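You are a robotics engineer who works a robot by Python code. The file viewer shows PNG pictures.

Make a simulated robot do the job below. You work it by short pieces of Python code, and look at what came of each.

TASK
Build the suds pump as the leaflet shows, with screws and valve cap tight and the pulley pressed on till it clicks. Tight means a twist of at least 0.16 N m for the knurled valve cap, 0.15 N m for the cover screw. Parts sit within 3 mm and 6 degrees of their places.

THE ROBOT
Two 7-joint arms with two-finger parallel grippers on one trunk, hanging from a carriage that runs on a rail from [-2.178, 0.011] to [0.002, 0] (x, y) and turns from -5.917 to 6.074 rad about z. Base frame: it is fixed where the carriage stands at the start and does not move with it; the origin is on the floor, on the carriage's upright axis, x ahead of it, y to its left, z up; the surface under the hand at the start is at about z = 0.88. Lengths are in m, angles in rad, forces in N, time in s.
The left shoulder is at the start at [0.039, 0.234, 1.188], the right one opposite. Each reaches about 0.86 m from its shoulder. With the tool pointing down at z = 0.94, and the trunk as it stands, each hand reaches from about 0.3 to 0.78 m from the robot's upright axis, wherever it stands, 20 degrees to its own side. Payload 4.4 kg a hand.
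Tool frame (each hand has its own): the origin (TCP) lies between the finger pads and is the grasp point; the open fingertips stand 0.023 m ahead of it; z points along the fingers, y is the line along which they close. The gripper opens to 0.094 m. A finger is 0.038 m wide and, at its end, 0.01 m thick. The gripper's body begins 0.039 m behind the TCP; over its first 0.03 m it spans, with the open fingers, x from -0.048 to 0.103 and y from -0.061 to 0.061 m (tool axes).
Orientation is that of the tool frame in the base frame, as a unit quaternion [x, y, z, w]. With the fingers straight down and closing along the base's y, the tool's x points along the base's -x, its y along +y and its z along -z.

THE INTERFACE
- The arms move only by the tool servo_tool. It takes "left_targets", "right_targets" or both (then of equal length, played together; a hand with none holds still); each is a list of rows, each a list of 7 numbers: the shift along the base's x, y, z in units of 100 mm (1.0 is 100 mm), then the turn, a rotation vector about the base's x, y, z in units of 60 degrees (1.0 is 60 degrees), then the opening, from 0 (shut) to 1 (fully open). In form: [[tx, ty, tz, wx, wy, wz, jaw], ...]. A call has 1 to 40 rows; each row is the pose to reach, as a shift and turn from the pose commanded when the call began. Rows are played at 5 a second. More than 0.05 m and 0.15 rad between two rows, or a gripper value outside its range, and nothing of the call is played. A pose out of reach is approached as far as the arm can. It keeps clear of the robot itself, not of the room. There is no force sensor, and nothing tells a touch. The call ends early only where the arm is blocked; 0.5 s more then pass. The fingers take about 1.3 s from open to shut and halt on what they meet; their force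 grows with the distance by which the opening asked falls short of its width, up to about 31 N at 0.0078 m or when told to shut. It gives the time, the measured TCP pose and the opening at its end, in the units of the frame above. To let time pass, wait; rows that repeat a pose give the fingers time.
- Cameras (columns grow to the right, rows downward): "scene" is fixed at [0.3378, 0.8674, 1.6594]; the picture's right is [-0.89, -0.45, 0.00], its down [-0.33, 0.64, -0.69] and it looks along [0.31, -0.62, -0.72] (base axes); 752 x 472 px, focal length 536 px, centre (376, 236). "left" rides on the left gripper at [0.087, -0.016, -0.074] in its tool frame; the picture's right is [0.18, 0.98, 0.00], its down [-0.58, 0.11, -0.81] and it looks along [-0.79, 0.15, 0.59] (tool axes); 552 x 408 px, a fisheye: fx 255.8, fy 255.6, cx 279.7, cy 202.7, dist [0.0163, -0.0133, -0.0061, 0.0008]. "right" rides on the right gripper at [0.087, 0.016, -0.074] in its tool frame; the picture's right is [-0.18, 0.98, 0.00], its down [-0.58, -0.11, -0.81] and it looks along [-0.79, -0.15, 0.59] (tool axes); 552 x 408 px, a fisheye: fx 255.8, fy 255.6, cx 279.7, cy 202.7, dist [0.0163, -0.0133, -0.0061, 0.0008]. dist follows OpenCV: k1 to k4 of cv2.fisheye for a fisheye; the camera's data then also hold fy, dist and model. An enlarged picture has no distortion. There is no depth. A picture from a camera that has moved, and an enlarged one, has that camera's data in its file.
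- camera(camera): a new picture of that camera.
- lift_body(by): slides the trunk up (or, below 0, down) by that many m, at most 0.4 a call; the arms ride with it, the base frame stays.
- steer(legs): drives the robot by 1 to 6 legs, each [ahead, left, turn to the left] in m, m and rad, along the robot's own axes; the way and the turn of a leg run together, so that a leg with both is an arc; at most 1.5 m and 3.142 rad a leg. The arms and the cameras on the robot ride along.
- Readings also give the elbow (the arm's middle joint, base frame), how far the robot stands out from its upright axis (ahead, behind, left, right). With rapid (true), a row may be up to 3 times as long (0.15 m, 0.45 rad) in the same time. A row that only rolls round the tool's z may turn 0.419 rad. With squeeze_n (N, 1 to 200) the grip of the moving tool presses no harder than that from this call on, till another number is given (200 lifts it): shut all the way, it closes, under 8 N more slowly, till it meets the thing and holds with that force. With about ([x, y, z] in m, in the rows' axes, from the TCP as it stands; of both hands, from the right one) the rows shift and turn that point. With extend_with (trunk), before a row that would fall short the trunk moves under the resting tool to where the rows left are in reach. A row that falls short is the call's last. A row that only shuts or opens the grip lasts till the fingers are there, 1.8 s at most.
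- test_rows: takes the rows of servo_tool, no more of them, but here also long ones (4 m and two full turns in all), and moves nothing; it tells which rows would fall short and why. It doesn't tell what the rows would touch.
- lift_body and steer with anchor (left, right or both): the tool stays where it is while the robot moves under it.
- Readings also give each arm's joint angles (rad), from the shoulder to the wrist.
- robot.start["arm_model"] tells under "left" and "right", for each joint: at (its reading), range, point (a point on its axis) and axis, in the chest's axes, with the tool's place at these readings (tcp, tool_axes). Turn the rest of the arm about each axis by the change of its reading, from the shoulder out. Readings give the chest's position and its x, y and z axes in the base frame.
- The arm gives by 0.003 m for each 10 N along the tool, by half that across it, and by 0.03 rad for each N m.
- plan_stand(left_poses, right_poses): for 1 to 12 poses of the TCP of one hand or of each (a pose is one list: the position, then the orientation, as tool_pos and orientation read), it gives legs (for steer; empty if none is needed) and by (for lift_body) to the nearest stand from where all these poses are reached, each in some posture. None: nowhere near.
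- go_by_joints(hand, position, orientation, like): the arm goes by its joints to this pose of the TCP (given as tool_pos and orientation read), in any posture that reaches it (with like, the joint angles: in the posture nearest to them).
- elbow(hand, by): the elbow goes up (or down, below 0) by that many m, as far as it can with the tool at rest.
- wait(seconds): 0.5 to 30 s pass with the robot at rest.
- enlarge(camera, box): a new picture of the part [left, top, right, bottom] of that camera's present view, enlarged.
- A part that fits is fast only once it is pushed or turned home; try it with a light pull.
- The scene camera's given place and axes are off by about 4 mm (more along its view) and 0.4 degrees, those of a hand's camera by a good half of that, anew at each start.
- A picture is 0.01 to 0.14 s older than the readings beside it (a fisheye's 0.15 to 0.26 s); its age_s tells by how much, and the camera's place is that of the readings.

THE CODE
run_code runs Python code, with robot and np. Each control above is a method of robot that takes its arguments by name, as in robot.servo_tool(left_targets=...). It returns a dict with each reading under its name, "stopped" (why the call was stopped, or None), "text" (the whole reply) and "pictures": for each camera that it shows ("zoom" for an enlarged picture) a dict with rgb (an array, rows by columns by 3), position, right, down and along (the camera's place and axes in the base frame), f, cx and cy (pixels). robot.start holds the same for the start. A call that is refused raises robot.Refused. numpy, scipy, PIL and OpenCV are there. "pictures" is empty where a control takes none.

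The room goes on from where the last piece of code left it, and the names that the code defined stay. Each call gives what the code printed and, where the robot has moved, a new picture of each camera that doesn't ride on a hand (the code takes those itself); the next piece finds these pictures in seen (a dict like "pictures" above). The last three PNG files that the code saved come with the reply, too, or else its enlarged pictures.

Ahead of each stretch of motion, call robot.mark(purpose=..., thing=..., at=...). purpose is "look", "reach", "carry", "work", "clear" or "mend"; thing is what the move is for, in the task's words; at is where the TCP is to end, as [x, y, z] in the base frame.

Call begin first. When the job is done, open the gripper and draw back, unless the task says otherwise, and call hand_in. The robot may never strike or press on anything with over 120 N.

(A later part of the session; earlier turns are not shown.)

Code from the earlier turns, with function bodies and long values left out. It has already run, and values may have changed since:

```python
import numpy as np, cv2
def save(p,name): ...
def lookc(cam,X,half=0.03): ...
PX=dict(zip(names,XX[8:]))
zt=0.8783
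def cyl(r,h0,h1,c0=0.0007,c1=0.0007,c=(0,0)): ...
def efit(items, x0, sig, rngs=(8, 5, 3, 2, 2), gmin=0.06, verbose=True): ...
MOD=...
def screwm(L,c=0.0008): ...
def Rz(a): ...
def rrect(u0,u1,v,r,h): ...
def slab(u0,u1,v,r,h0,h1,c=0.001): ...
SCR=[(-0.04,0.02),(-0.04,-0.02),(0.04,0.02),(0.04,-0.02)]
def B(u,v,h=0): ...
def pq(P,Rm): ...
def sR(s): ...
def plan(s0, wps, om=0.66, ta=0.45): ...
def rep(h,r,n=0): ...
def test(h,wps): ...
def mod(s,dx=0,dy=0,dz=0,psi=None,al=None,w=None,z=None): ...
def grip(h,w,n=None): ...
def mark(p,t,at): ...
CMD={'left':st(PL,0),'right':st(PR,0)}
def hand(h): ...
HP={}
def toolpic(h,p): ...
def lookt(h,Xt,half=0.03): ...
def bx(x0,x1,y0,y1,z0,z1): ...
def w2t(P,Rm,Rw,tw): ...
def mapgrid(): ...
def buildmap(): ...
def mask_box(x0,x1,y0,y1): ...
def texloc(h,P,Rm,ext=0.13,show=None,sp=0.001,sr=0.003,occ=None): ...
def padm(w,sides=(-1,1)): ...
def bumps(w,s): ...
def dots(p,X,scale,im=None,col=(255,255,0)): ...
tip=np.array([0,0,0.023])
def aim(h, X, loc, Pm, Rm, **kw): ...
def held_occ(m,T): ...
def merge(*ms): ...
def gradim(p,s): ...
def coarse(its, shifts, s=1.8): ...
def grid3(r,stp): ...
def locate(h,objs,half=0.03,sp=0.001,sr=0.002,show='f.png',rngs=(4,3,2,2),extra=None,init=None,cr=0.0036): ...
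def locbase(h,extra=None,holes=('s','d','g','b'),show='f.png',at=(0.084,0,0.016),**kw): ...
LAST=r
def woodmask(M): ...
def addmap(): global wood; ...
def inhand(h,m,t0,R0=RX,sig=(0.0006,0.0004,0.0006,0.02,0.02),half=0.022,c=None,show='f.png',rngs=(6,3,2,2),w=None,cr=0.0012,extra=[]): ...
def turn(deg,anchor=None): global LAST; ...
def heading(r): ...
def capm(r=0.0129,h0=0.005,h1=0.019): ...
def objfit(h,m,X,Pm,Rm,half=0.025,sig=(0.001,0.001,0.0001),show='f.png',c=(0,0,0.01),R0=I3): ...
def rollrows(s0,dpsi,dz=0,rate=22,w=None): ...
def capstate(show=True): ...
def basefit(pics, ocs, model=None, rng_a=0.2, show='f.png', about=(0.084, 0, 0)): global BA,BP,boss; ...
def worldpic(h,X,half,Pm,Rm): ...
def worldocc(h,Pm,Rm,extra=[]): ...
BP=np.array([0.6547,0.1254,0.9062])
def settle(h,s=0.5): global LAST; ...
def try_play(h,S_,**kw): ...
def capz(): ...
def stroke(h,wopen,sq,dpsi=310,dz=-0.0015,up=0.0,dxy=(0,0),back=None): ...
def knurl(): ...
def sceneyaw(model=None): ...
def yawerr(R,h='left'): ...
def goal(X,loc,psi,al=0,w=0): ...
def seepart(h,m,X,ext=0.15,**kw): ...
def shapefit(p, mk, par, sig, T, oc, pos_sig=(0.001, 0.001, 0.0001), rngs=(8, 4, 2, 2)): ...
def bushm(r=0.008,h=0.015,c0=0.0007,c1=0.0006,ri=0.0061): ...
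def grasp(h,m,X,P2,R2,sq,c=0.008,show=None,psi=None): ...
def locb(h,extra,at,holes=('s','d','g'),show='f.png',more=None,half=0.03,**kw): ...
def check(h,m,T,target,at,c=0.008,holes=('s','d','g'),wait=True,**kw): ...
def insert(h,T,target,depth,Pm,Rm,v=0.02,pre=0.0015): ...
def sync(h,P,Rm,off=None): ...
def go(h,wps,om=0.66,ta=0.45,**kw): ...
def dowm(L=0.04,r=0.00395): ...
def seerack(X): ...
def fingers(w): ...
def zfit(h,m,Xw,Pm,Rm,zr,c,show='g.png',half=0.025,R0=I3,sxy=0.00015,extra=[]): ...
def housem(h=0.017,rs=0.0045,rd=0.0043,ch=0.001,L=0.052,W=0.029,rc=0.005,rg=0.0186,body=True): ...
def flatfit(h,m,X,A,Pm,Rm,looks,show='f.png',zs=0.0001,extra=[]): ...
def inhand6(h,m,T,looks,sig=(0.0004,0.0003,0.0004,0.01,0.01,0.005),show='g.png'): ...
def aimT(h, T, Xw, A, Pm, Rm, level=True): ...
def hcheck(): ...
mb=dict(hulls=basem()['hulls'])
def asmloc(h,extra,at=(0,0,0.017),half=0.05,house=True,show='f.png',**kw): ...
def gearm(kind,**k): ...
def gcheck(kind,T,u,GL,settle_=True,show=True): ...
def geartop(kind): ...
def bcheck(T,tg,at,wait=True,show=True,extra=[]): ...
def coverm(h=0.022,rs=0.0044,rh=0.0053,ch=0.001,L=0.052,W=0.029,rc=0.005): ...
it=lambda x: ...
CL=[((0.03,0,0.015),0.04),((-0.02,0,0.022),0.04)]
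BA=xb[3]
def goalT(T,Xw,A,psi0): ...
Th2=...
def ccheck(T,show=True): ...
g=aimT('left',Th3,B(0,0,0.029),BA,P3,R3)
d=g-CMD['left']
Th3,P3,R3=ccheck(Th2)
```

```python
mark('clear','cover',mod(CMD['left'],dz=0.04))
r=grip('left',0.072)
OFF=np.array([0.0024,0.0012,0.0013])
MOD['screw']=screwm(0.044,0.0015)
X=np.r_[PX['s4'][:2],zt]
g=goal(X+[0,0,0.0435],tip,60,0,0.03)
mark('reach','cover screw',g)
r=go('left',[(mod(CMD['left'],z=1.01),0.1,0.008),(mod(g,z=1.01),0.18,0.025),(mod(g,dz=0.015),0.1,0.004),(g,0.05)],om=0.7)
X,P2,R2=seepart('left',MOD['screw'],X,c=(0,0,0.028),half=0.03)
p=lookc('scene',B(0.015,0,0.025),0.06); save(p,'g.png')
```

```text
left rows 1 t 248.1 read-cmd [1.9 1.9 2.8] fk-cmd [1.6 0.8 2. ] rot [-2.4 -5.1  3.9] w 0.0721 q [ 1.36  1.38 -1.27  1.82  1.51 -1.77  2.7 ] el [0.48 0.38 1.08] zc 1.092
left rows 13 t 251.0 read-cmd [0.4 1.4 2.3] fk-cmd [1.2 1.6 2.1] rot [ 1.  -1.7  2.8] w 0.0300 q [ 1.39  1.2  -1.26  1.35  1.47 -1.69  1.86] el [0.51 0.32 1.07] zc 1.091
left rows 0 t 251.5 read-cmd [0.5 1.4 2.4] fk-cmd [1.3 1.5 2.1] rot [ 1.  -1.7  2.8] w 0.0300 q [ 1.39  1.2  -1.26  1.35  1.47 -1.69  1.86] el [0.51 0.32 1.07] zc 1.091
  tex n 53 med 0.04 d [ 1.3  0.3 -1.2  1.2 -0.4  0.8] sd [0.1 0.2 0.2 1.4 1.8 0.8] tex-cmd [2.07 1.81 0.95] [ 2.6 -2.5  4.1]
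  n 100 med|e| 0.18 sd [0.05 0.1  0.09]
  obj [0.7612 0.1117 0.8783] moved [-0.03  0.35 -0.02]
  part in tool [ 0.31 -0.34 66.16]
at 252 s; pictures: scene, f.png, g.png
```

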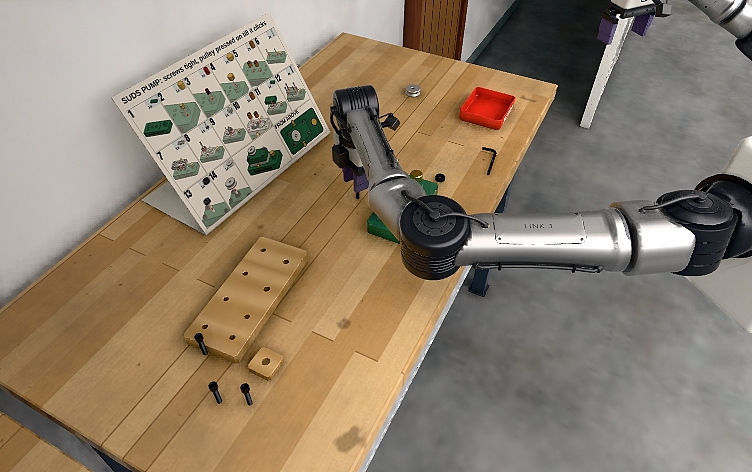

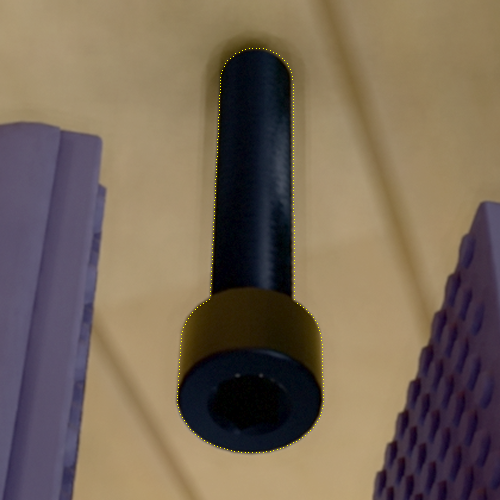

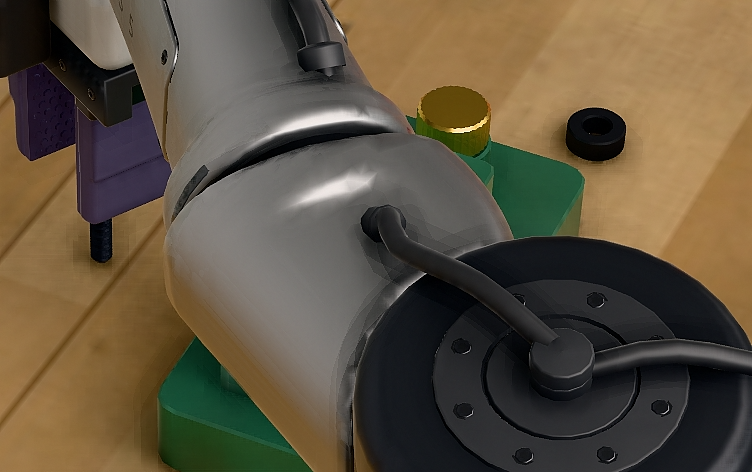

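```python
CT=0.039; COFF=np.array([0.0001,-0.0002,0.017])
def covloc(h,extra,at,half=0.035,show='f.png',filled=(),**kw):
    Rb=Rz(BA); Tb=w2t(*HP[h],Rb,BP); tt=lambda a:a@Tb[0].T+Tb[1]
    oc=[tt(cyl(0.0145,0,0.032,0,0,(0.084,0))),tt(slab(-0.008,0.008,0.052,0.002,0,0.017)),tt(cyl(0.0058,0.038,0.066,0,0,(-0.01515,0)))]+[tt(cyl(0.0075,0.038,0.053,0,0,SCR[k])) for k in filled]
    top=dict(curves=[rrect(-0.0512,0.0512,0.0282,0.0042,0.022)],holes=MOD['cover']['holes'][:4])
    cm=dict(hulls=[np.r_[slab(-0.052,0.052,0.029,0.005,-0.017,0.022,0.0008)]],holes=MOD['cover']['holes'][:4])
    objs=[(mb,Rb,BP,B(0.02,0,0),0.09),(cm,Rb,BP+COFF,B(0,0,0.03),0.06),(cm,Rb,BP+COFF,B(*at),half)]
    return locate(h,objs,extra=(extra or [])+oc,show=show,sr=0.003,**kw)
def scheck(T,k,filled,wait=True,show=True,**kw):
    if wait: settle('left')
    hand('left'); tg=B(*SCR[k],CT)+COFF*[1,1,0]
    T2=inhand('left',MOD['screw'],T[1],T[0],sig=(0.0005,0.0005,0.0002,0.01,0.01),c=T[1]+T[0]@[0,0,0.03],half=0.03,show='g.png' if show else None,cr=0.0006)
    P3,R3=covloc('left',held_occ(MOD['screw'],T2),(*SCR[k],CT),filled=filled,show='f.png' if show else None,**kw)
    print('  tip-hole',np.round((P3+R3@T2[1]-tg)*1000,2),'axis',np.round(R3@T2[0][:,2],3)); return T2,P3,R3,tg
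Th=grasp('left',MOD['screw'],X,P2,R2,15,c=0.03)
hov=goal(B(*SCR[0],CT+0.005),Th[1],53)
mark('carry','cover screw',mod(hov,dz=-0.044))
r=go('left',[(mod(CMD['left'],z=hov[2]+0.014),0.12,0.025),(mod(hov,dz=0.014),0.15,0.01),(hov,0.04)])
Th2,P3,R3,tg=scheck(Th,0,())
```

```text
left rows 1 t 253.4 read-cmd [0.5 1.4 2.4] fk-cmd [1.3 1.5 2.1] rot [ 1.  -1.7  2.8] w 0.0120 q [ 1.39  1.2  -1.26  1.35  1.47 -1.69  1.86] el [0.51 0.32 1.07] zc 1.091
  n 107 med|e| 0.20 sd [0.14 0.04 0.25 1.58 2.98]
  in hand [  0.15  -0.49  66.22 -10.96  -3.25]
left rows 11 t 255.9 read-cmd [0.3 1.  1.9] fk-cmd [0.8 0.4 1.6] rot [1.8 0.9 4.1] w 0.0120 q [ 1.47  1.46 -1.21  1.73  1.6  -1.83  1.87] el [0.46 0.4  1.1 ] zc 1.091
left rows 0 t 256.4 read-cmd [0.4 1.1 2. ] fk-cmd [0.9 0.6 1.6] rot [1.8 0.9 5.8] w 0.0120 q [ 1.47  1.46 -1.21  1.73  1.6  -1.83  1.87] el [0.46 0.4  1.1 ] zc 1.091
  n 80 med|e| 0.21 sd [0.12 0.05 0.19 2.19 3.04]
  in hand [ 0.17 -0.46 66.24  1.64  0.76]
  n 489 med|e| 0.21 sd [0.1  0.16 0.08 1.96 1.22 0.75]
  vis-read [ 1.1  0.8 -0.9]  vis-cmd [1.62 1.77 0.91] [6.2 0.1 1.8]
  tip-hole [-0.92  1.19  4.58] axis [-0.006 -0.     1.   ]
at 256 s; pictures: scene, g.png, f.png
```

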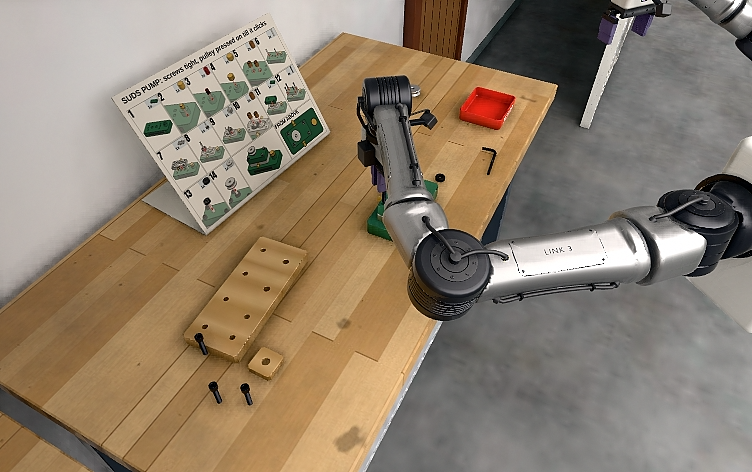

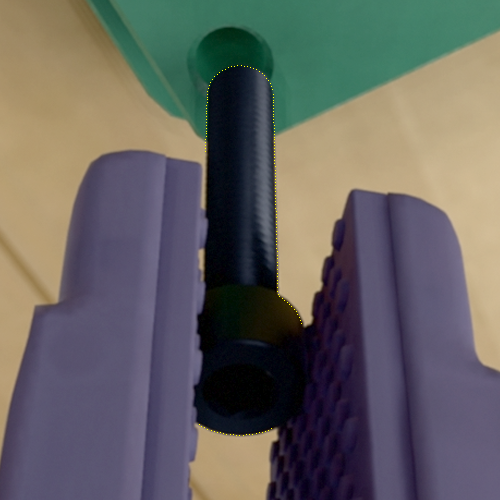

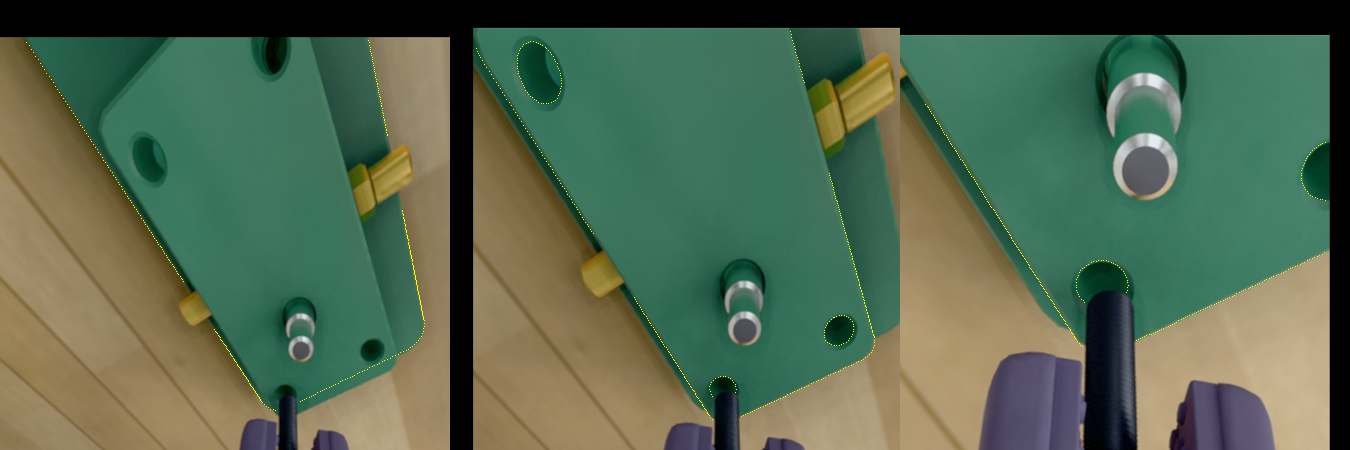

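```python
def insert(h,T,target,depth,Pm,Rm,v=0.02,pre=0.0015,gain=0.75):
    g=aim(h,target-[0,0,depth],T[1],Pm,Rm); g[:2]=CMD[h][:2]+gain*(g[:2]-CMD[h][:2])
    wps=[(mod(g,dz=depth+pre),0.018,0.001)]
    if depth>0.012: wps+=[(mod(g,dz=depth-0.004),0.016,0.001)]
    return go(h,wps+[(g,v)])
r=insert('left',Th2,tg,0.035,P3,R3,v=0.04)
Th3,P3,R3,tg=scheck(Th2,0,(),show=False)
d=(P3+R3@Th3[1]-tg)*1000
MOD['head']=dict(hulls=[cyl(0.0065,0,0.008,0.0001,0.0005)])
if d[2]<-32 and np.hypot(d[0],d[1])<1.5:
    mark('clear','cover screw',mod(CMD['left'],dz=0.04))
    r=grip('left',0.026); settle('left'); hand('left')
    P3,R3=covloc('left',None,(*SCR[0],CT),filled=(0,),show=None)
    x=zfit('left',MOD['head'],tg,P3,R3,(0.0,0.011),(0,0,0.008),sxy=0.0003)
```

```text
left rows 9 t 258.7 read-cmd [1.1 1.2 1.6] fk-cmd [1.6 0.6 1.9] rot [ 2.7 -0.9  5.8] w 0.0119 q [ 1.4   1.47 -1.24  1.75  1.58 -1.73  1.87] el [0.46 0.41 1.09] zc 1.091
left rows 0 t 259.2 read-cmd [1.1 1.3 1.5] fk-cmd [1.4 0.8 1.2] rot [1.8 0.9 5.8] w 0.0119 q [ 1.4   1.47 -1.25  1.75  1.58 -1.73  1.87] el [0.46 0.41 1.09] zc 1.091
  n 40 med|e| 0.20 sd [0.24 0.15 0.19 3.99 5.23]
  in hand [  0.05  -0.93  66.34 -14.25  -0.5 ]
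  n 396 med|e| 0.21 sd [0.07 0.08 0.07 1.67 1.24 0.89]
  vis-read [ 0.7  0.5 -0.2]  vis-cmd [2.3  1.43 1.29] [ 6.  -0.5  3.6]
  tip-hole [  0.94  -0.24 -34.72] axis [-0.018  0.008  1.   ]
left rows 1 t 259.9 read-cmd [1.  1.3 1.4] fk-cmd [1.4 0.8 1.2] rot [1.8 0.9 5.8] w 0.0259 q [ 1.4   1.47 -1.25  1.75  1.58 -1.73  1.87] el [0.46 0.41 1.09] zc 1.091
left rows 0 t 260.4 read-cmd [1.1 1.3 1.4] fk-cmd [1.4 0.8 1.2] rot [1.8 0.9 5.8] w 0.0259 q [ 1.4   1.47 -1.25  1.75  1.58 -1.73  1.87] el [0.46 0.41 1.09] zc 1.091
  n 392 med|e| 0.22 sd [0.06 0.08 0.06 1.59 1.2  0.86]
  vis-read [ 0.7  0.5 -0.2]  vis-cmd [2.28 1.41 1.28] [ 6.5 -0.4  3.7]
  n 68 med|e| 0.23 sd [0.08 0.17 0.21]
  seat offset [-0.31  0.24  5.85]
at 260 s; pictures: scene, g.png
```

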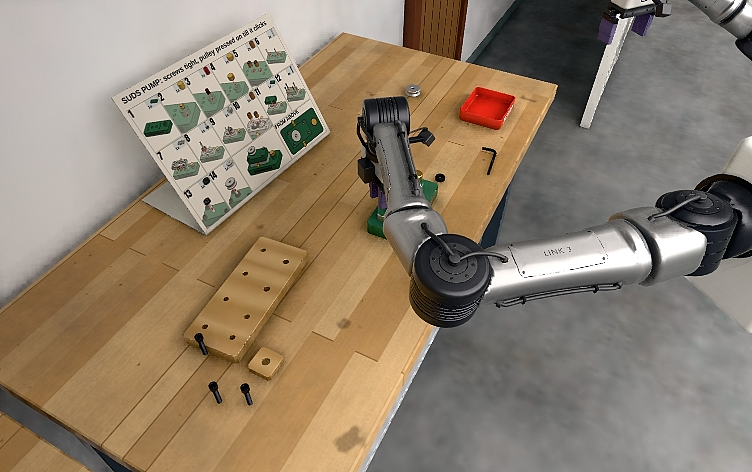

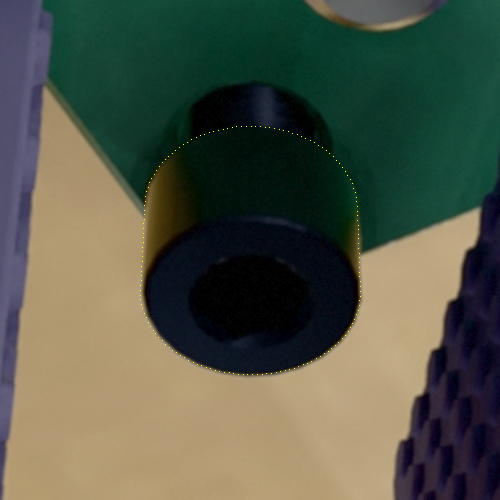

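```python
X=np.r_[PX['s3'][:2],zt]
OFF=np.array([0.002,0.0016,0.0013])
g=goal(X+[0,0,0.0435],tip,41,0,0.03)
mark('reach','cover screw',g)
r=go('left',[(mod(CMD['left'],z=1.015),0.1,0.012),(mod(g,z=1.0),0.23,0.025),(mod(g,dz=0.015),0.1,0.004),(g,0.05)],om=0.7)
X,P2,R2=seepart('left',MOD['screw'],X,c=(0,0,0.028),half=0.03)
p=lookc('scene',B(0.015,0,0.025),0.06); save(p,'g.png')
capo=[cyl(0.0145,0,0.032,0,0,(0.084,0))@Rz(BA).T+BP, slab(-0.008,0.008,0.052,0.002,0,0.017)@Rz(BA).T+BP,cyl(0.006,0.017,0.066,0,0,(-0.01515,0))@Rz(BA).T+BP,cyl(0.007,0.038,0.054,0,0,SCR[0])@Rz(BA).T+BP]
xb=efit(lambda x:[(p,mb,(Rz(x[3]),x[:3]),capo)],np.r_[BP,BA],[0.001,0.001,0.0001,0.02],rngs=(3,2,2)); print('base',(xb-np.r_[BP,BA])*1000)
xh=efit(lambda x:[(p,MOD['cover'],(Rz(x[3]),x[:3]),capo)],np.r_[BP+COFF,BA],[0.001,0.001,0.0003,0.02],rngs=(3,2,2)); print('cover',(xh-np.r_[BP,BA])*1000)
```

```text
left rows 17 t 264.1 read-cmd [0.3 1.4 0.7] fk-cmd [1.1 0.5 1.2] rot [ 2.6 -1.2  2. ] w 0.0289 q [ 1.4   1.74 -1.42  0.74  1.6  -1.58  0.4 ] el [0.38 0.47 1.1 ] zc 1.092
left rows 0 t 264.6 read-cmd [0.3 1.4 0.9] fk-cmd [1.2 0.5 1.2] rot [ 2.6 -1.2  2. ] w 0.0289 q [ 1.4   1.74 -1.42  0.74  1.6  -1.58  0.4 ] el [0.38 0.47 1.1 ] zc 1.092
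  tex n 64 med 0.07 d [ 1.3  0.9 -0.6  0.8 -0.6  1.7] sd [0.1 0.2 0.1 1.6 1.1 0.8] tex-cmd [2.19 1.97 0.63] [2.9 0.1 5.1]
  n 143 med|e| 0.40 sd [0.06 0.07 0.09]
  obj [0.685  0.6041 0.8782] moved [ 0.24  0.35 -0.07]
  part in tool [ 0.1  -0.19 65.9 ]
  n 149 med|e| 0.18 sd [0.08 0.17 0.1  1.29]
base [-0.0455 -0.07   -0.0027  1.7045]
  n 138 med|e| 0.33 sd [0.14 0.29 0.28 2.12]
cover [ 0.0996  0.047  16.9869  3.3064]
at 265 s; pictures: scene, f.png, g.png
```

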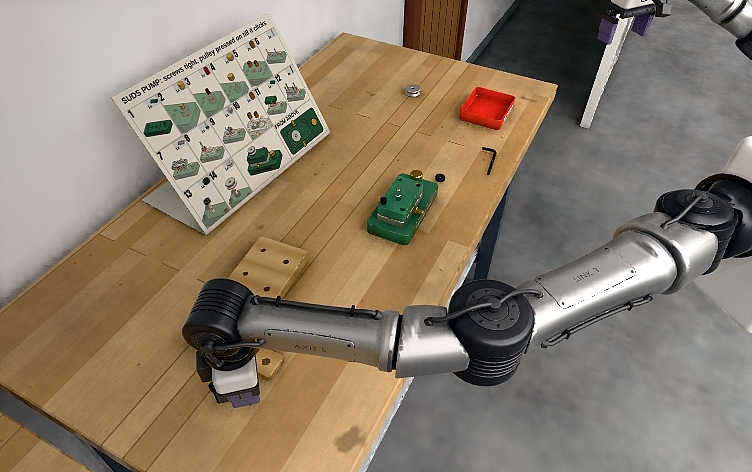

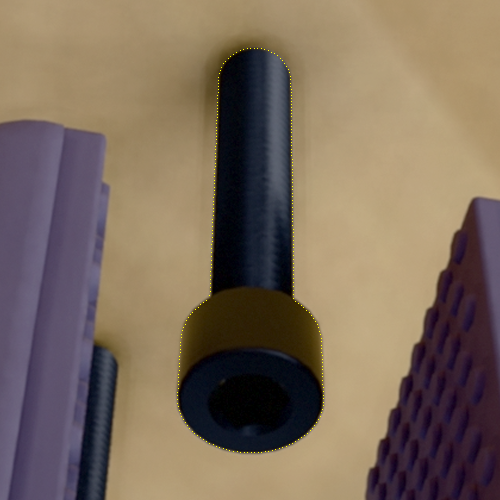

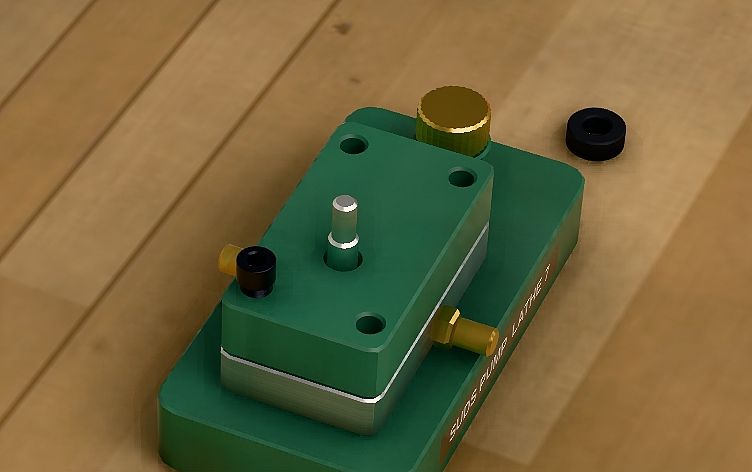

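```python
BP[:2]=(BP[:2]+xb[:2])/2; BA=xb[3]; COFF=np.array([0.0001,0.0,0.017])
Th=grasp('left',MOD['screw'],X,P2,R2,15,c=0.03)
OFF=np.array([0.0019,0.0016,0.0011])
hov=goal(B(*SCR[1],CT+0.005),Th[1],41)
mark('carry','cover screw',mod(hov,dz=-0.04))
r=go('left',[(mod(CMD['left'],dz=0.02),0.08,0.005),(mod(CMD['left'],z=hov[2]+0.02,dx=-0.015,dy=-0.02),0.15,0.03),(mod(hov,dz=0.02),0.23,0.014),(hov,0.04)])
Th2,P3,R3,tg=scheck(Th,1,(0,))
```

```text
left rows 1 t 266.3 read-cmd [0.3 1.5 0.9] fk-cmd [1.2 0.5 1.2] rot [ 2.6 -1.2  2. ] w 0.0121 q [ 1.4   1.74 -1.42  0.74  1.6  -1.58  0.4 ] el [0.38 0.47 1.1 ] zc 1.092
  n 106 med|e| 0.17 sd [0.14 0.04 0.25 1.54 3.05]
  in hand [ 0.   -0.38 66.01 -5.97 -0.33]
left rows 17 t 270.0 read-cmd [0.2 1.7 0.3] fk-cmd [-0.   1.5  2.3] rot [3.  3.3 2. ] w 0.0120 q [ 1.44  1.52 -1.18  1.88  1.65 -1.82  1.76] el [0.44 0.42 1.1 ] zc 1.093
left rows 0 t 270.5 read-cmd [0.2 2.1 0.5] fk-cmd [-0.   1.6  2.2] rot [3.  3.3 2. ] w 0.0120 q [ 1.44  1.52 -1.18  1.88  1.65 -1.82  1.76] el [0.44 0.42 1.1 ] zc 1.093
  n 75 med|e| 0.24 sd [0.13 0.05 0.19 2.31 3.11]
  in hand [-0.06 -0.35 66.04  1.43  1.11]
  n 370 med|e| 0.20 sd [0.15 0.14 0.12 1.5  1.44 0.79]
  vis-read [ 1.4  1.7 -0.4]  vis-cmd [1.91 3.22 0.93] [-1.3  1.8  0.5]
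  tip-hole [-0.19  1.6   4.8 ] axis [-0.001  0.008  1.   ]
at 271 s; pictures: scene, g.png, f.png
```

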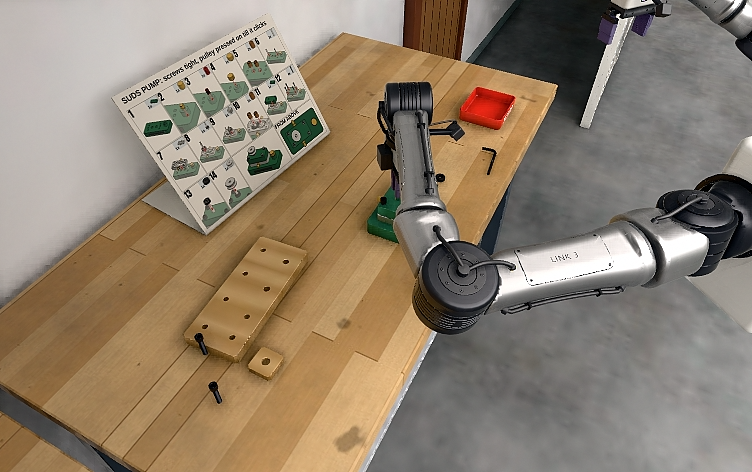

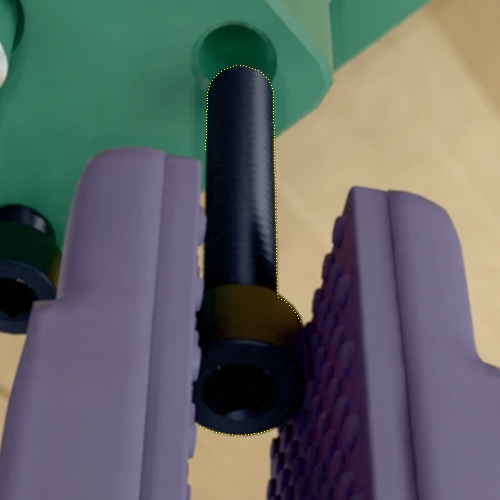

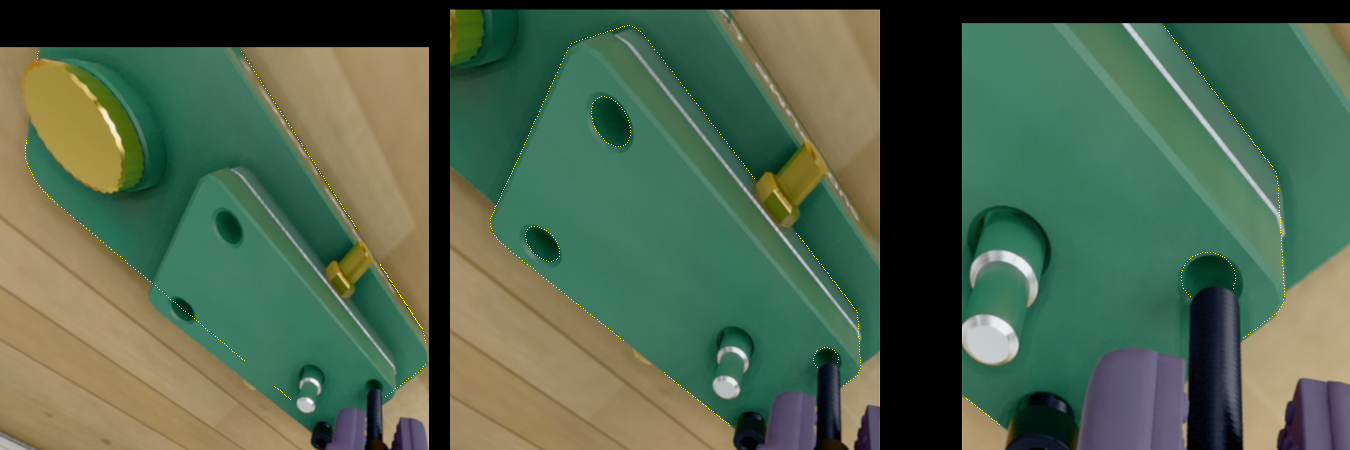

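```python
r=insert('left',Th2,tg,0.035,P3,R3,v=0.04)
Th3,P3,R3,tg=scheck(Th2,1,(0,),show=False)
d=(P3+R3@Th3[1]-tg)*1000
assert d[2]<-32 and np.hypot(d[0],d[1])<1.6
mark('clear','cover screw',mod(CMD['left'],dz=0.04))
r=grip('left',0.021); settle('left'); hand('left')
P3,R3=covloc('left',None,(*SCR[1],CT),filled=(0,1),show=None)
x=zfit('left',MOD['head'],tg,P3,R3,(0.0,0.011),(0,0,0.008),sxy=0.0003)
assert x[2]<0.0075
X=np.r_[PX['s2'][:2],zt]
OFF=np.array([0.002,0.002,0.001])
g=goal(X+[0,0,0.0435],tip,40,15,0.03)
mark('reach','cover screw',g)
r=go('left',[(mod(CMD['left'],z=1.015),0.1,0.012),(mod(g,z=1.0),0.23,0.025),(mod(g,dz=0.015),0.1,0.004),(g,0.05)],om=0.7)
X,P2,R2=seepart('left',MOD['screw'],X,c=(0,0,0.028),half=0.03)
```

```text
left rows 9 t 272.6 read-cmd [2.3 2.7 2.5] fk-cmd [1.2 1.9 3.4] rot [1.9 0.7 2. ] w 0.0120 q [ 1.37  1.54 -1.23  1.9   1.61 -1.71  1.75] el [0.44 0.43 1.1 ] zc 1.093
left rows 0 t 273.1 read-cmd [2.3 2.7 2.5] fk-cmd [1.3 1.9 3.3] rot [3.  3.3 2. ] w 0.0120 q [ 1.37  1.54 -1.23  1.9   1.61 -1.71  1.75] el [0.44 0.42 1.09] zc 1.093
  n 31 med|e| 0.16 sd [0.35 0.17 0.19 5.06 7.53]
  in hand [-0.09 -0.18 65.93 -0.79 -2.83]
  n 302 med|e| 0.14 sd [0.11 0.1  0.17 1.11 1.65 0.95]
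  vis-read [ 0.9  0.8 -1.3]  vis-cmd [2.82 2.84 1.45] [-1.8  2.4  4.6]
  tip-hole [  0.74   0.14 -34.37] axis [-0.003  0.007  1.   ]
left rows 1 t 273.8 read-cmd [2.3 2.6 2.5] fk-cmd [1.3 1.9 3.4] rot [3.  3.3 2. ] w 0.0211 q [ 1.37  1.54 -1.23  1.9   1.61 -1.71  1.75] el [0.44 0.42 1.09] zc 1.093
left rows 0 t 274.3 read-cmd [2.3 2.7 2.5] fk-cmd [1.3 1.9 3.3] rot [3.  3.3 2. ] w 0.0211 q [ 1.37  1.54 -1.23  1.9   1.61 -1.71  1.75] el [0.44 0.43 1.09] zc 1.093
  n 337 med|e| 0.21 sd [0.1  0.1  0.13 1.08 1.56 0.98]
  vis-read [ 0.7  1.1 -1.2]  vis-cmd [2.69 3.15 1.59] [-3.1  0.6  2. ]
  n 21 med|e| 0.57 sd [0.17 0.2  0.31]
  seat offset [ 0.02 -0.1   6.07]
left rows 18 t 278.4 read-cmd [1.1 0.6 1.7] fk-cmd [0.2 2.1 1. ] rot [-0.   1.5  1.6] w 0.0301 q [ 1.34  1.73 -1.39  0.77  1.52 -1.32  0.42] el [0.39 0.47 1.1 ] zc 1.089
left rows 0 t 278.9 read-cmd [1.1 0.6 1.8] fk-cmd [0.2 2.1 1. ] rot [-0.   1.5  1.6] w 0.0301 q [ 1.34  1.73 -1.39  0.77  1.52 -1.32  0.42] el [0.39 0.47 1.1 ] zc 1.089
  tex n 72 med 0.06 d [ 1.4  0.7 -0.8 -0.1 -1.5  0.5] sd [0.1 0.2 0.1 1.7 1.  1.2] tex-cmd [1.99 2.28 0.62] [-0.3  1.2  1.7]
  n 112 med|e| 0.37 sd [0.09 0.11 0.09]
  obj [0.7288 0.623  0.8783] moved [ 0.39  0.26 -0.04]
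  part in tool [10.82 -0.32 64.78]
at 279 s; pictures: scene, g.png, f.png
```

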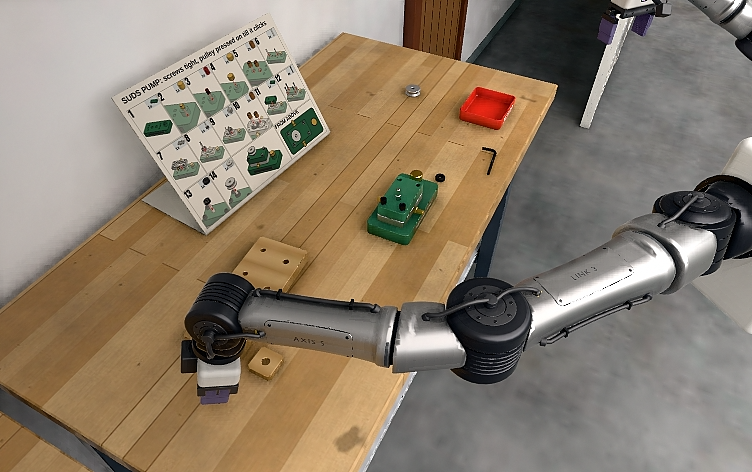

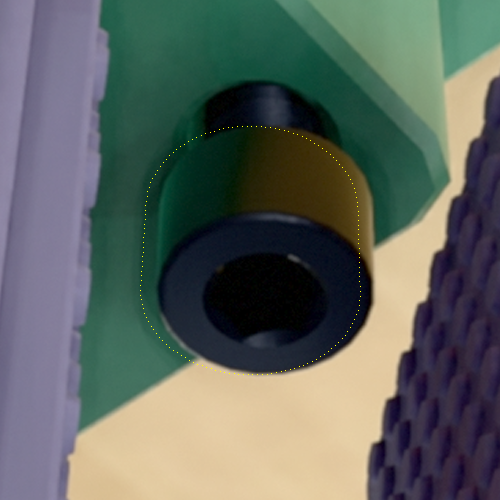

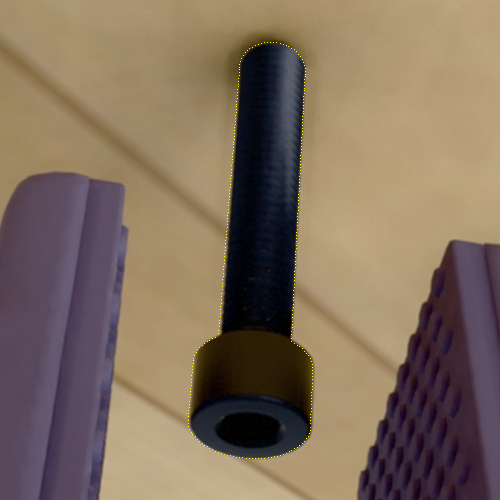

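```python
Th=grasp('left',MOD['screw'],X,P2,R2,15,c=0.03)
OFF=np.array([0.0022,0.0024,0.0012])
hov=goal(B(*SCR[3],CT+0.005),Th[1],40,15)
mark('carry','cover screw',mod(hov,dz=-0.038))
r=go('left',[(mod(CMD['left'],dz=0.02),0.08,0.005),(mod(CMD['left'],z=hov[2]+0.036,dx=-0.025,dy=-0.05),0.15,0.03),(mod(hov,dz=0.036),0.23,0.02),(hov,0.05)])
Th2,P3,R3,tg=scheck(Th,3,(0,1))
```

```text
left rows 1 t 280.8 read-cmd [1.1 0.7 1.8] fk-cmd [0.2 2.1 1. ] rot [-0.   1.5  1.6] w 0.0119 q [ 1.34  1.73 -1.39  0.77  1.52 -1.32  0.42] el [0.39 0.47 1.1 ] zc 1.089
  n 116 med|e| 0.36 sd [0.12 0.04 0.25 1.62 3.51]
  in hand [10.56 -0.17 64.86 -2.27 -7.39]
left rows 21 t 285.4 read-cmd [0.5 0.8 2.2] fk-cmd [0.4 3.1 3.2] rot [-2.8 -1.7 -0.8] w 0.0118 q [ 1.42  1.29 -1.16  1.97  1.39 -1.94  1.97] el [0.5  0.36 1.09] zc 1.094
left rows 0 t 285.9 read-cmd [0.6 0.7 2.2] fk-cmd [0.5 3.1 2.8] rot [-2.8 -1.7 -0.8] w 0.0118 q [ 1.42  1.29 -1.16  1.97  1.39 -1.94  1.97] el [0.5  0.36 1.09] zc 1.094
  n 95 med|e| 0.21 sd [0.12 0.05 0.18 2.13 4.86]
  in hand [10.5  -0.17 64.88  0.1   2.3 ]
  n 463 med|e| 0.19 sd [0.16 0.18 0.09 1.48 1.38 0.84]
  vis-read [ 0.7 -0.7 -0.7]  vis-cmd [1.39 1.25 1.62] [-1.  -3.7  0.8]
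  tip-hole [-0.63 -1.18  5.43] axis [-0.01  -0.001  1.   ]
at 286 s; pictures: scene, g.png, f.png
```

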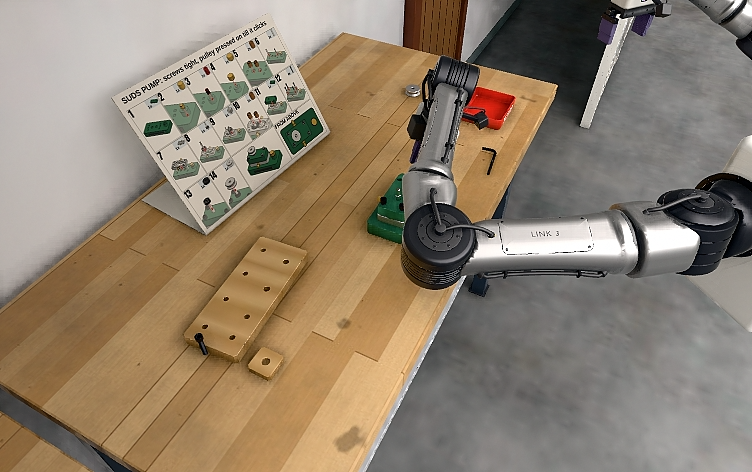

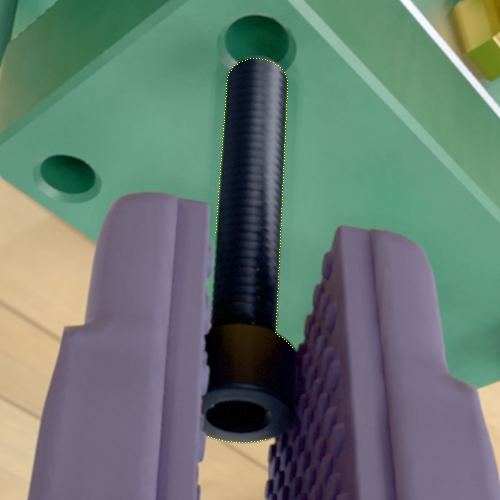

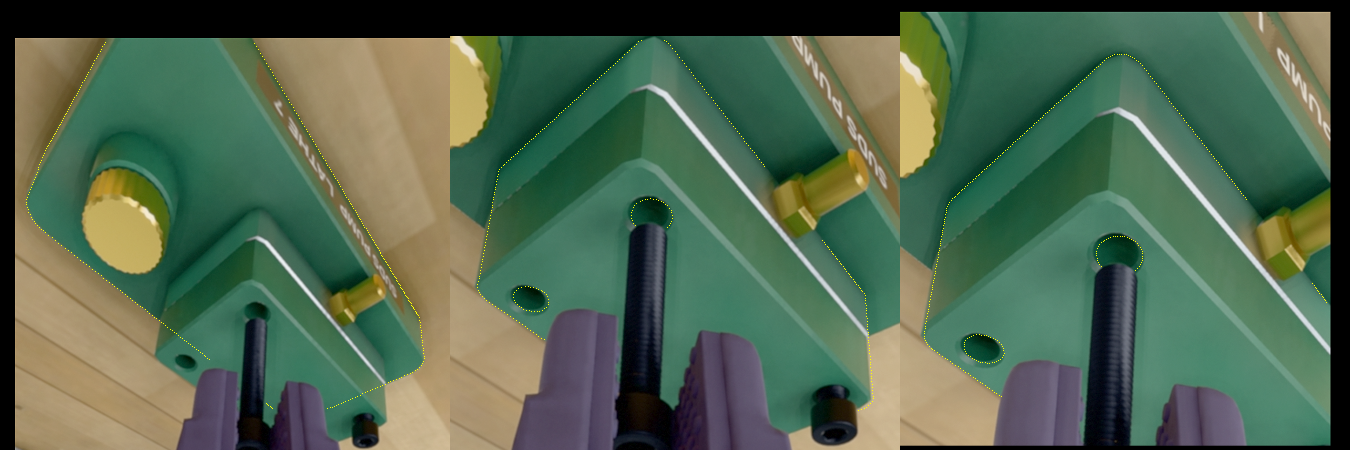

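```python
r=insert('left',Th2,tg,0.034,P3,R3,v=0.04)
Th3,P3,R3,tg=scheck(Th2,3,(0,1),show=False)
d=(P3+R3@Th3[1]-tg)*1000
assert d[2]<-31 and np.hypot(d[0],d[1])<1.6
mark('clear','cover screw',mod(CMD['left'],dz=0.04))
r=grip('left',0.024); settle('left'); hand('left')
P3,R3=covloc('left',None,(*SCR[3],CT),filled=(0,1,3),show=None)
x=zfit('left',MOD['head'],tg,P3,R3,(0.0,0.011),(0,0,0.008),sxy=0.0003)
assert x[2]<0.0075
X=np.r_[PX['s1'][:2],zt]
OFF=np.array([0.0018,0.0018,0.001])
g=goal(X+[0,0,0.0435],tip,33,22,0.03)
mark('reach','cover screw',g)
r=go('left',[(mod(CMD['left'],z=1.025),0.1,0.012),(mod(g,z=1.015),0.23,0.03),(mod(g,dz=0.015),0.1,0.004),(g,0.05)],om=0.7)
X,P2,R2=seepart('left',MOD['screw'],X,c=(0,0,0.028),half=0.03,ext=0.2)
```

```text
left rows 9 t 288.1 read-cmd [0.7 0.9 2. ] fk-cmd [1.3 1.7 3.6] rot [-5.6 -0.6  0.9] w 0.0118 q [ 1.35  1.31 -1.19  1.98  1.34 -1.86  1.98] el [0.49 0.36 1.08] zc 1.094
left rows 0 t 288.6 read-cmd [0.6 1.  1.8] fk-cmd [0.7 1.5 2.8] rot [-5.6 -0.6  0.9] w 0.0118 q [ 1.34  1.31 -1.19  1.99  1.34 -1.85  1.98] el [0.49 0.36 1.08] zc 1.094
  n 40 med|e| 0.40 sd [0.16 0.15 0.18 4.41 4.87]
  in hand [ 10.3   -0.77  64.87 -10.94  -8.85]
  n 426 med|e| 0.16 sd [0.11 0.1  0.08 1.11 1.55 0.91]
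  vis-read [ 1.4 -0.6 -0.4]  vis-cmd [2.06 0.77 1.57] [-1.1 -2.4  0.6]
  tip-hole [  0.97  -1.12 -34.  ] axis [-0.023  0.002  1.   ]
left rows 1 t 289.3 read-cmd [0.6 1.  1.8] fk-cmd [0.7 1.5 2.8] rot [-5.6 -0.6  0.9] w 0.0237 q [ 1.34  1.31 -1.19  1.99  1.34 -1.85  1.98] el [0.49 0.36 1.08] zc 1.094
left rows 0 t 289.8 read-cmd [0.6 1.  1.8] fk-cmd [0.7 1.5 2.8] rot [-5.6 -0.6  0.9] w 0.0237 q [ 1.34  1.31 -1.19  1.99  1.34 -1.85  1.98] el [0.49 0.36 1.08] zc 1.094
  n 446 med|e| 0.16 sd [0.1  0.08 0.08 1.01 1.53 0.93]
  vis-read [ 1.3 -0.6 -0.4]  vis-cmd [2.04 0.77 1.56] [-1.3 -2.6  1. ]
  n 80 med|e| 0.33 sd [0.15 0.15 0.14]
  seat offset [-0.29 -0.1   4.84]
left rows 20 t 294.2 read-cmd [2.1 1.7 1.2] fk-cmd [1.2 3.5 2.4] rot [ 0.7 -4.1  0.2] w 0.0302 q [ 1.26  1.58 -1.25  0.71  1.42 -1.22  0.41] el [0.43 0.43 1.09] zc 1.092
left rows 0 t 294.7 read-cmd [2.1 1.6 1.2] fk-cmd [0.7 3.5 2.2] rot [ 0.7 -4.1  0.2] w 0.0302 q [ 1.26  1.58 -1.25  0.71  1.42 -1.22  0.41] el [0.43 0.43 1.09] zc 1.092
  tex n 216 med 0.07 d [ 2.1  0.1 -0.4 -0.2 -0.8  1.2] sd [0.1 0.1 0.  0.3 0.4 0.5] tex-cmd [3.19 2.19 1.17] [-0.5 -2.6  2.4]
  n 98 med|e| 0.30 sd [0.16 0.14 0.09]
  obj [0.804  0.5657 0.8783] moved [ 0.44  0.6  -0.04]
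  part in tool [17.13  0.8  63.23]
at 295 s; pictures: scene, g.png, f.png
```

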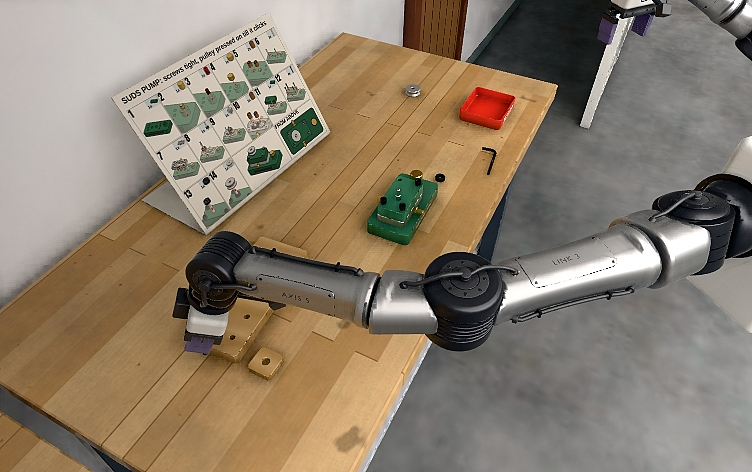

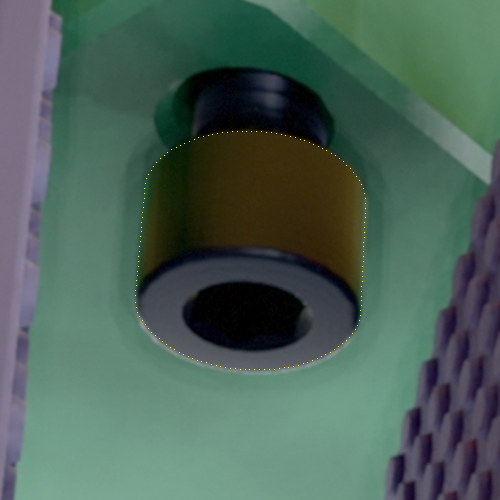

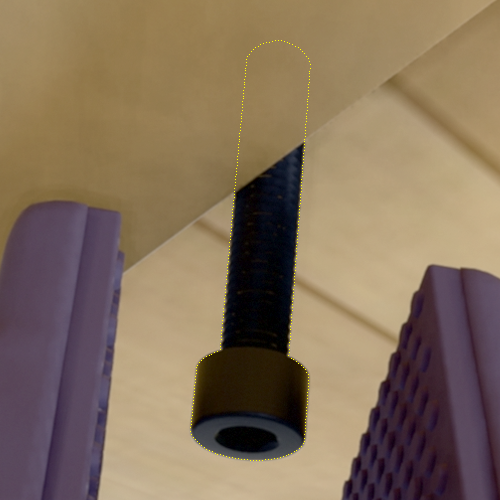

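```python
import inspect
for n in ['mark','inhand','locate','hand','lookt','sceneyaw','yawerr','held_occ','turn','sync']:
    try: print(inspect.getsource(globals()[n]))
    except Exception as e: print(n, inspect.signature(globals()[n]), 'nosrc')
mark('reach','cover screw',P2)
Th=grasp('left',MOD['screw'],X,P2,R2,15,c=0.03,show='g.png')
print(Th, LAST['left_gripper_width'])
```

```text
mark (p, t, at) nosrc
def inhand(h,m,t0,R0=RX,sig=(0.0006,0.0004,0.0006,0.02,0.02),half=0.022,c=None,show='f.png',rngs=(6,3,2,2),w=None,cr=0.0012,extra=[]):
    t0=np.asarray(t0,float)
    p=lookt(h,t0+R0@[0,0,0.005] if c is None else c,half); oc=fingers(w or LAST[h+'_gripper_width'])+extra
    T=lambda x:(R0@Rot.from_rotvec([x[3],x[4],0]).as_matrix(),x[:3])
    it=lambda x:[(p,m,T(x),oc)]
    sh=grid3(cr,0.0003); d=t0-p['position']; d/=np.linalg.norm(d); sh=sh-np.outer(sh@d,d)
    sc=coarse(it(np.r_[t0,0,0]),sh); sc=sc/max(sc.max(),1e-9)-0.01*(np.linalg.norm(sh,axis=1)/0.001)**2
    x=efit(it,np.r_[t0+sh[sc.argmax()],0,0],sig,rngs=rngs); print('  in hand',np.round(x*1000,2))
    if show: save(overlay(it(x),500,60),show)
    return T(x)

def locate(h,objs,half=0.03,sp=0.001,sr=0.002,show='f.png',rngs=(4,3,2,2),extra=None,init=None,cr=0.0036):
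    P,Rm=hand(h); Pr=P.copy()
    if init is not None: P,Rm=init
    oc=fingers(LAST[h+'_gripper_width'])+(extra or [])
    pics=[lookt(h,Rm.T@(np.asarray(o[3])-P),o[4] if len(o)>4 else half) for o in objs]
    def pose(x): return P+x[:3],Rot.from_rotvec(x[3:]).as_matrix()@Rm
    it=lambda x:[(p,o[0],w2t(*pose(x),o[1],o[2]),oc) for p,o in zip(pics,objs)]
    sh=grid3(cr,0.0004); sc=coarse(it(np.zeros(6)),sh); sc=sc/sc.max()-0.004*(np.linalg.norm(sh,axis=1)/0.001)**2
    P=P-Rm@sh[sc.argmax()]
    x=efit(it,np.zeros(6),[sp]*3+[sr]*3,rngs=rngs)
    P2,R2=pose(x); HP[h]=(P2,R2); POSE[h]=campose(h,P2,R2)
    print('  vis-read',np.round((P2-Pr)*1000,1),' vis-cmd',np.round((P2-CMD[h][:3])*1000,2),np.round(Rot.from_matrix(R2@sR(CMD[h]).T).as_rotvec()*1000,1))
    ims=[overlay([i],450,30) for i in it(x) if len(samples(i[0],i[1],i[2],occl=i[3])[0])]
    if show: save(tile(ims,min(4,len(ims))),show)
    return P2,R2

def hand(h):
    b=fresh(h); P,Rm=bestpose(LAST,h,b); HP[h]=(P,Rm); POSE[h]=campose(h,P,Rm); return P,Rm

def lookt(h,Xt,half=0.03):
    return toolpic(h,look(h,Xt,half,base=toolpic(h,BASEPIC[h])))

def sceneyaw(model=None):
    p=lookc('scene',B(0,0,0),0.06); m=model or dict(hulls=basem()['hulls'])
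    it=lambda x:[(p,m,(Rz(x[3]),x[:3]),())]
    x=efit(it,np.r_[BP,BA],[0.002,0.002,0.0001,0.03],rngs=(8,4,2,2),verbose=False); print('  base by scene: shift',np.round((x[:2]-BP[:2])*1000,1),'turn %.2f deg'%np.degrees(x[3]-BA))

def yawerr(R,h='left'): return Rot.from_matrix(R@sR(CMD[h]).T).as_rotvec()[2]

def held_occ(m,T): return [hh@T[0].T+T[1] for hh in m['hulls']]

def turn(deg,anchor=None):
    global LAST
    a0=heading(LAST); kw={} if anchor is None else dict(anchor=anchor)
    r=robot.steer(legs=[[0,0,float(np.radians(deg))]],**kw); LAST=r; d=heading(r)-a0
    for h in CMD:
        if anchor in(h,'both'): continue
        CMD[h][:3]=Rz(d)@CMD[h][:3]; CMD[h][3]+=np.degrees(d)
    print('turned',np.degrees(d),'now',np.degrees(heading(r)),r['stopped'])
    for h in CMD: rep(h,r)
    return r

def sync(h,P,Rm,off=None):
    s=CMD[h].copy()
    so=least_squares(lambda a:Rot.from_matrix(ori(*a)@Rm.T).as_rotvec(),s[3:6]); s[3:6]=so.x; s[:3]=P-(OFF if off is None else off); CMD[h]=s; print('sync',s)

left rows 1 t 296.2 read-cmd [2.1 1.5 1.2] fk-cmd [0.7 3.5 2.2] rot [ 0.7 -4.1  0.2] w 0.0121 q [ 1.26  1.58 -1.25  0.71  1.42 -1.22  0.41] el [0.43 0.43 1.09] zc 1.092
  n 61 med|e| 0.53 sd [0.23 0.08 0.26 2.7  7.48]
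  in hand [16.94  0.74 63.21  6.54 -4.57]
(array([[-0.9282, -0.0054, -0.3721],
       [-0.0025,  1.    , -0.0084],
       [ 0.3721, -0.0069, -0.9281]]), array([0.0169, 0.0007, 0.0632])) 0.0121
at 296 s; pictures: scene, g.png
```

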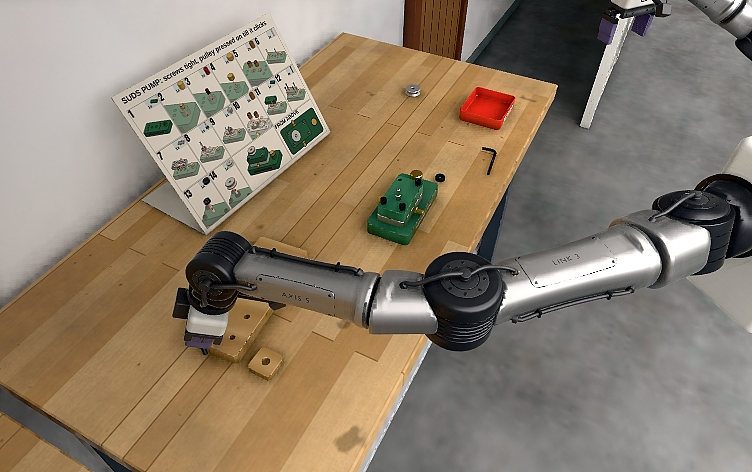

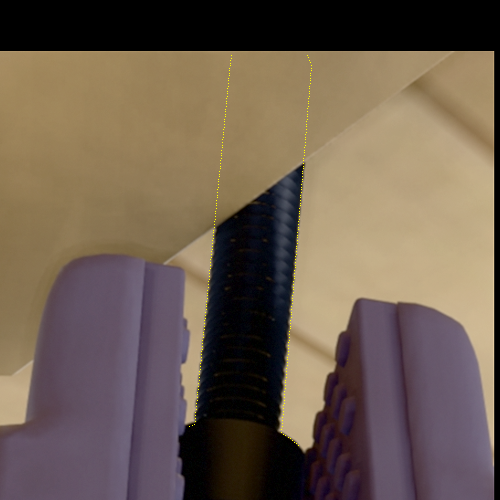

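```python
tg=B(*SCR[2],CT)+COFF*[1,1,0]
s=CMD['left'].copy()
g=goal(tg+[0,0,0.006],Th[1],5,22,0)
print(s,g)
mark('carry','cover screw',g[:3]+OFF)
hi=goal(np.r_[tg[:2],0.985],Th[1],5,22,0)
wps=[(mod(s,dz=0.035),0.08,0.01),(mod(s,dx=-0.02,dy=-0.05,z=hi[2]),0.2,0.03),(hi,0.22,0.02),(g,0.06)]
S_=plan(CMD['left'],wps,0.66,0.45); print(len(S_)); 
for q in S_: print(np.round(q[:3]+OFF+sR(q)@Th[1],4),np.round(q[3:5],1))
```

```text
[ 0.7946  0.5586  0.9421 33.     22.      0.      0.    ] [ 0.6662  0.0828  1.0152  5.     22.      0.      0.    ]
19
[0.8027 0.5654 0.8816] [33. 22.]
[0.8027 0.5654 0.8919] [33. 22.]
[0.8025 0.5651 0.908 ] [33. 22.]
[0.796  0.5488 0.937 ] [33. 22.]
[0.7873 0.5268 0.9677] [33. 22.]
[0.7769 0.4921 0.9847] [31.5 22. ]
[0.7666 0.4506 0.985 ] [28.8 22. ]
[0.7563 0.4089 0.985 ] [26.1 22. ]
[0.746  0.3673 0.985 ] [23.3 22. ]
[0.7357 0.3257 0.985 ] [20.6 22. ]
[0.7253 0.284  0.985 ] [17.9 22. ]
[0.715  0.2423 0.985 ] [15.2 22. ]
[0.7046 0.2007 0.985 ] [12.5 22. ]
[0.6942 0.159  0.985 ] [ 9.8 22. ]
[0.6837 0.1173 0.985 ] [ 7. 22.]
[0.6763 0.0878 0.9752] [ 5.1 22. ]
[0.6759 0.086  0.9615] [ 5. 22.]
[0.6759 0.086  0.9538] [ 5. 22.]
[0.6759 0.086  0.9512] [ 5. 22.]
at 296 s; pictures: none, as the robot has not moved
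```

```python
r=go('left',wps)
Th,P3,R3,tg=scheck(Th,2,(0,1,3))
```

```text
left rows 19 t 300.3 read-cmd [1.3 0.6 2. ] fk-cmd [0.8 1.5 3.5] rot [-3.8 -1.2  5.8] w 0.0121 q [ 1.38  1.35 -1.13  1.96  1.25 -1.73  1.29] el [0.49 0.37 1.08] zc 1.094
left rows 0 t 300.8 read-cmd [1.4 0.9 1.9] fk-cmd [1.  1.3 3.5] rot [-3.7 -3.1  5.8] w 0.0121 q [ 1.38  1.35 -1.13  1.96  1.25 -1.73  1.29] el [0.49 0.37 1.08] zc 1.094
  n 71 med|e| 0.15 sd [0.14 0.06 0.16 2.87 4.82]
  in hand [17.2   0.81 63.21  7.95  3.53]
  n 387 med|e| 0.17 sd [0.17 0.15 0.08 1.42 1.5  1.02]
  vis-read [ 1.1  0.  -0.5]  vis-cmd [1.88 1.15 1.96] [-3.  -3.9  4.2]
  tip-hole [ 0.09 -0.76  6.89] axis [-0.002 -0.013  1.   ]
at 301 s; pictures: scene, g.png, f.png
```

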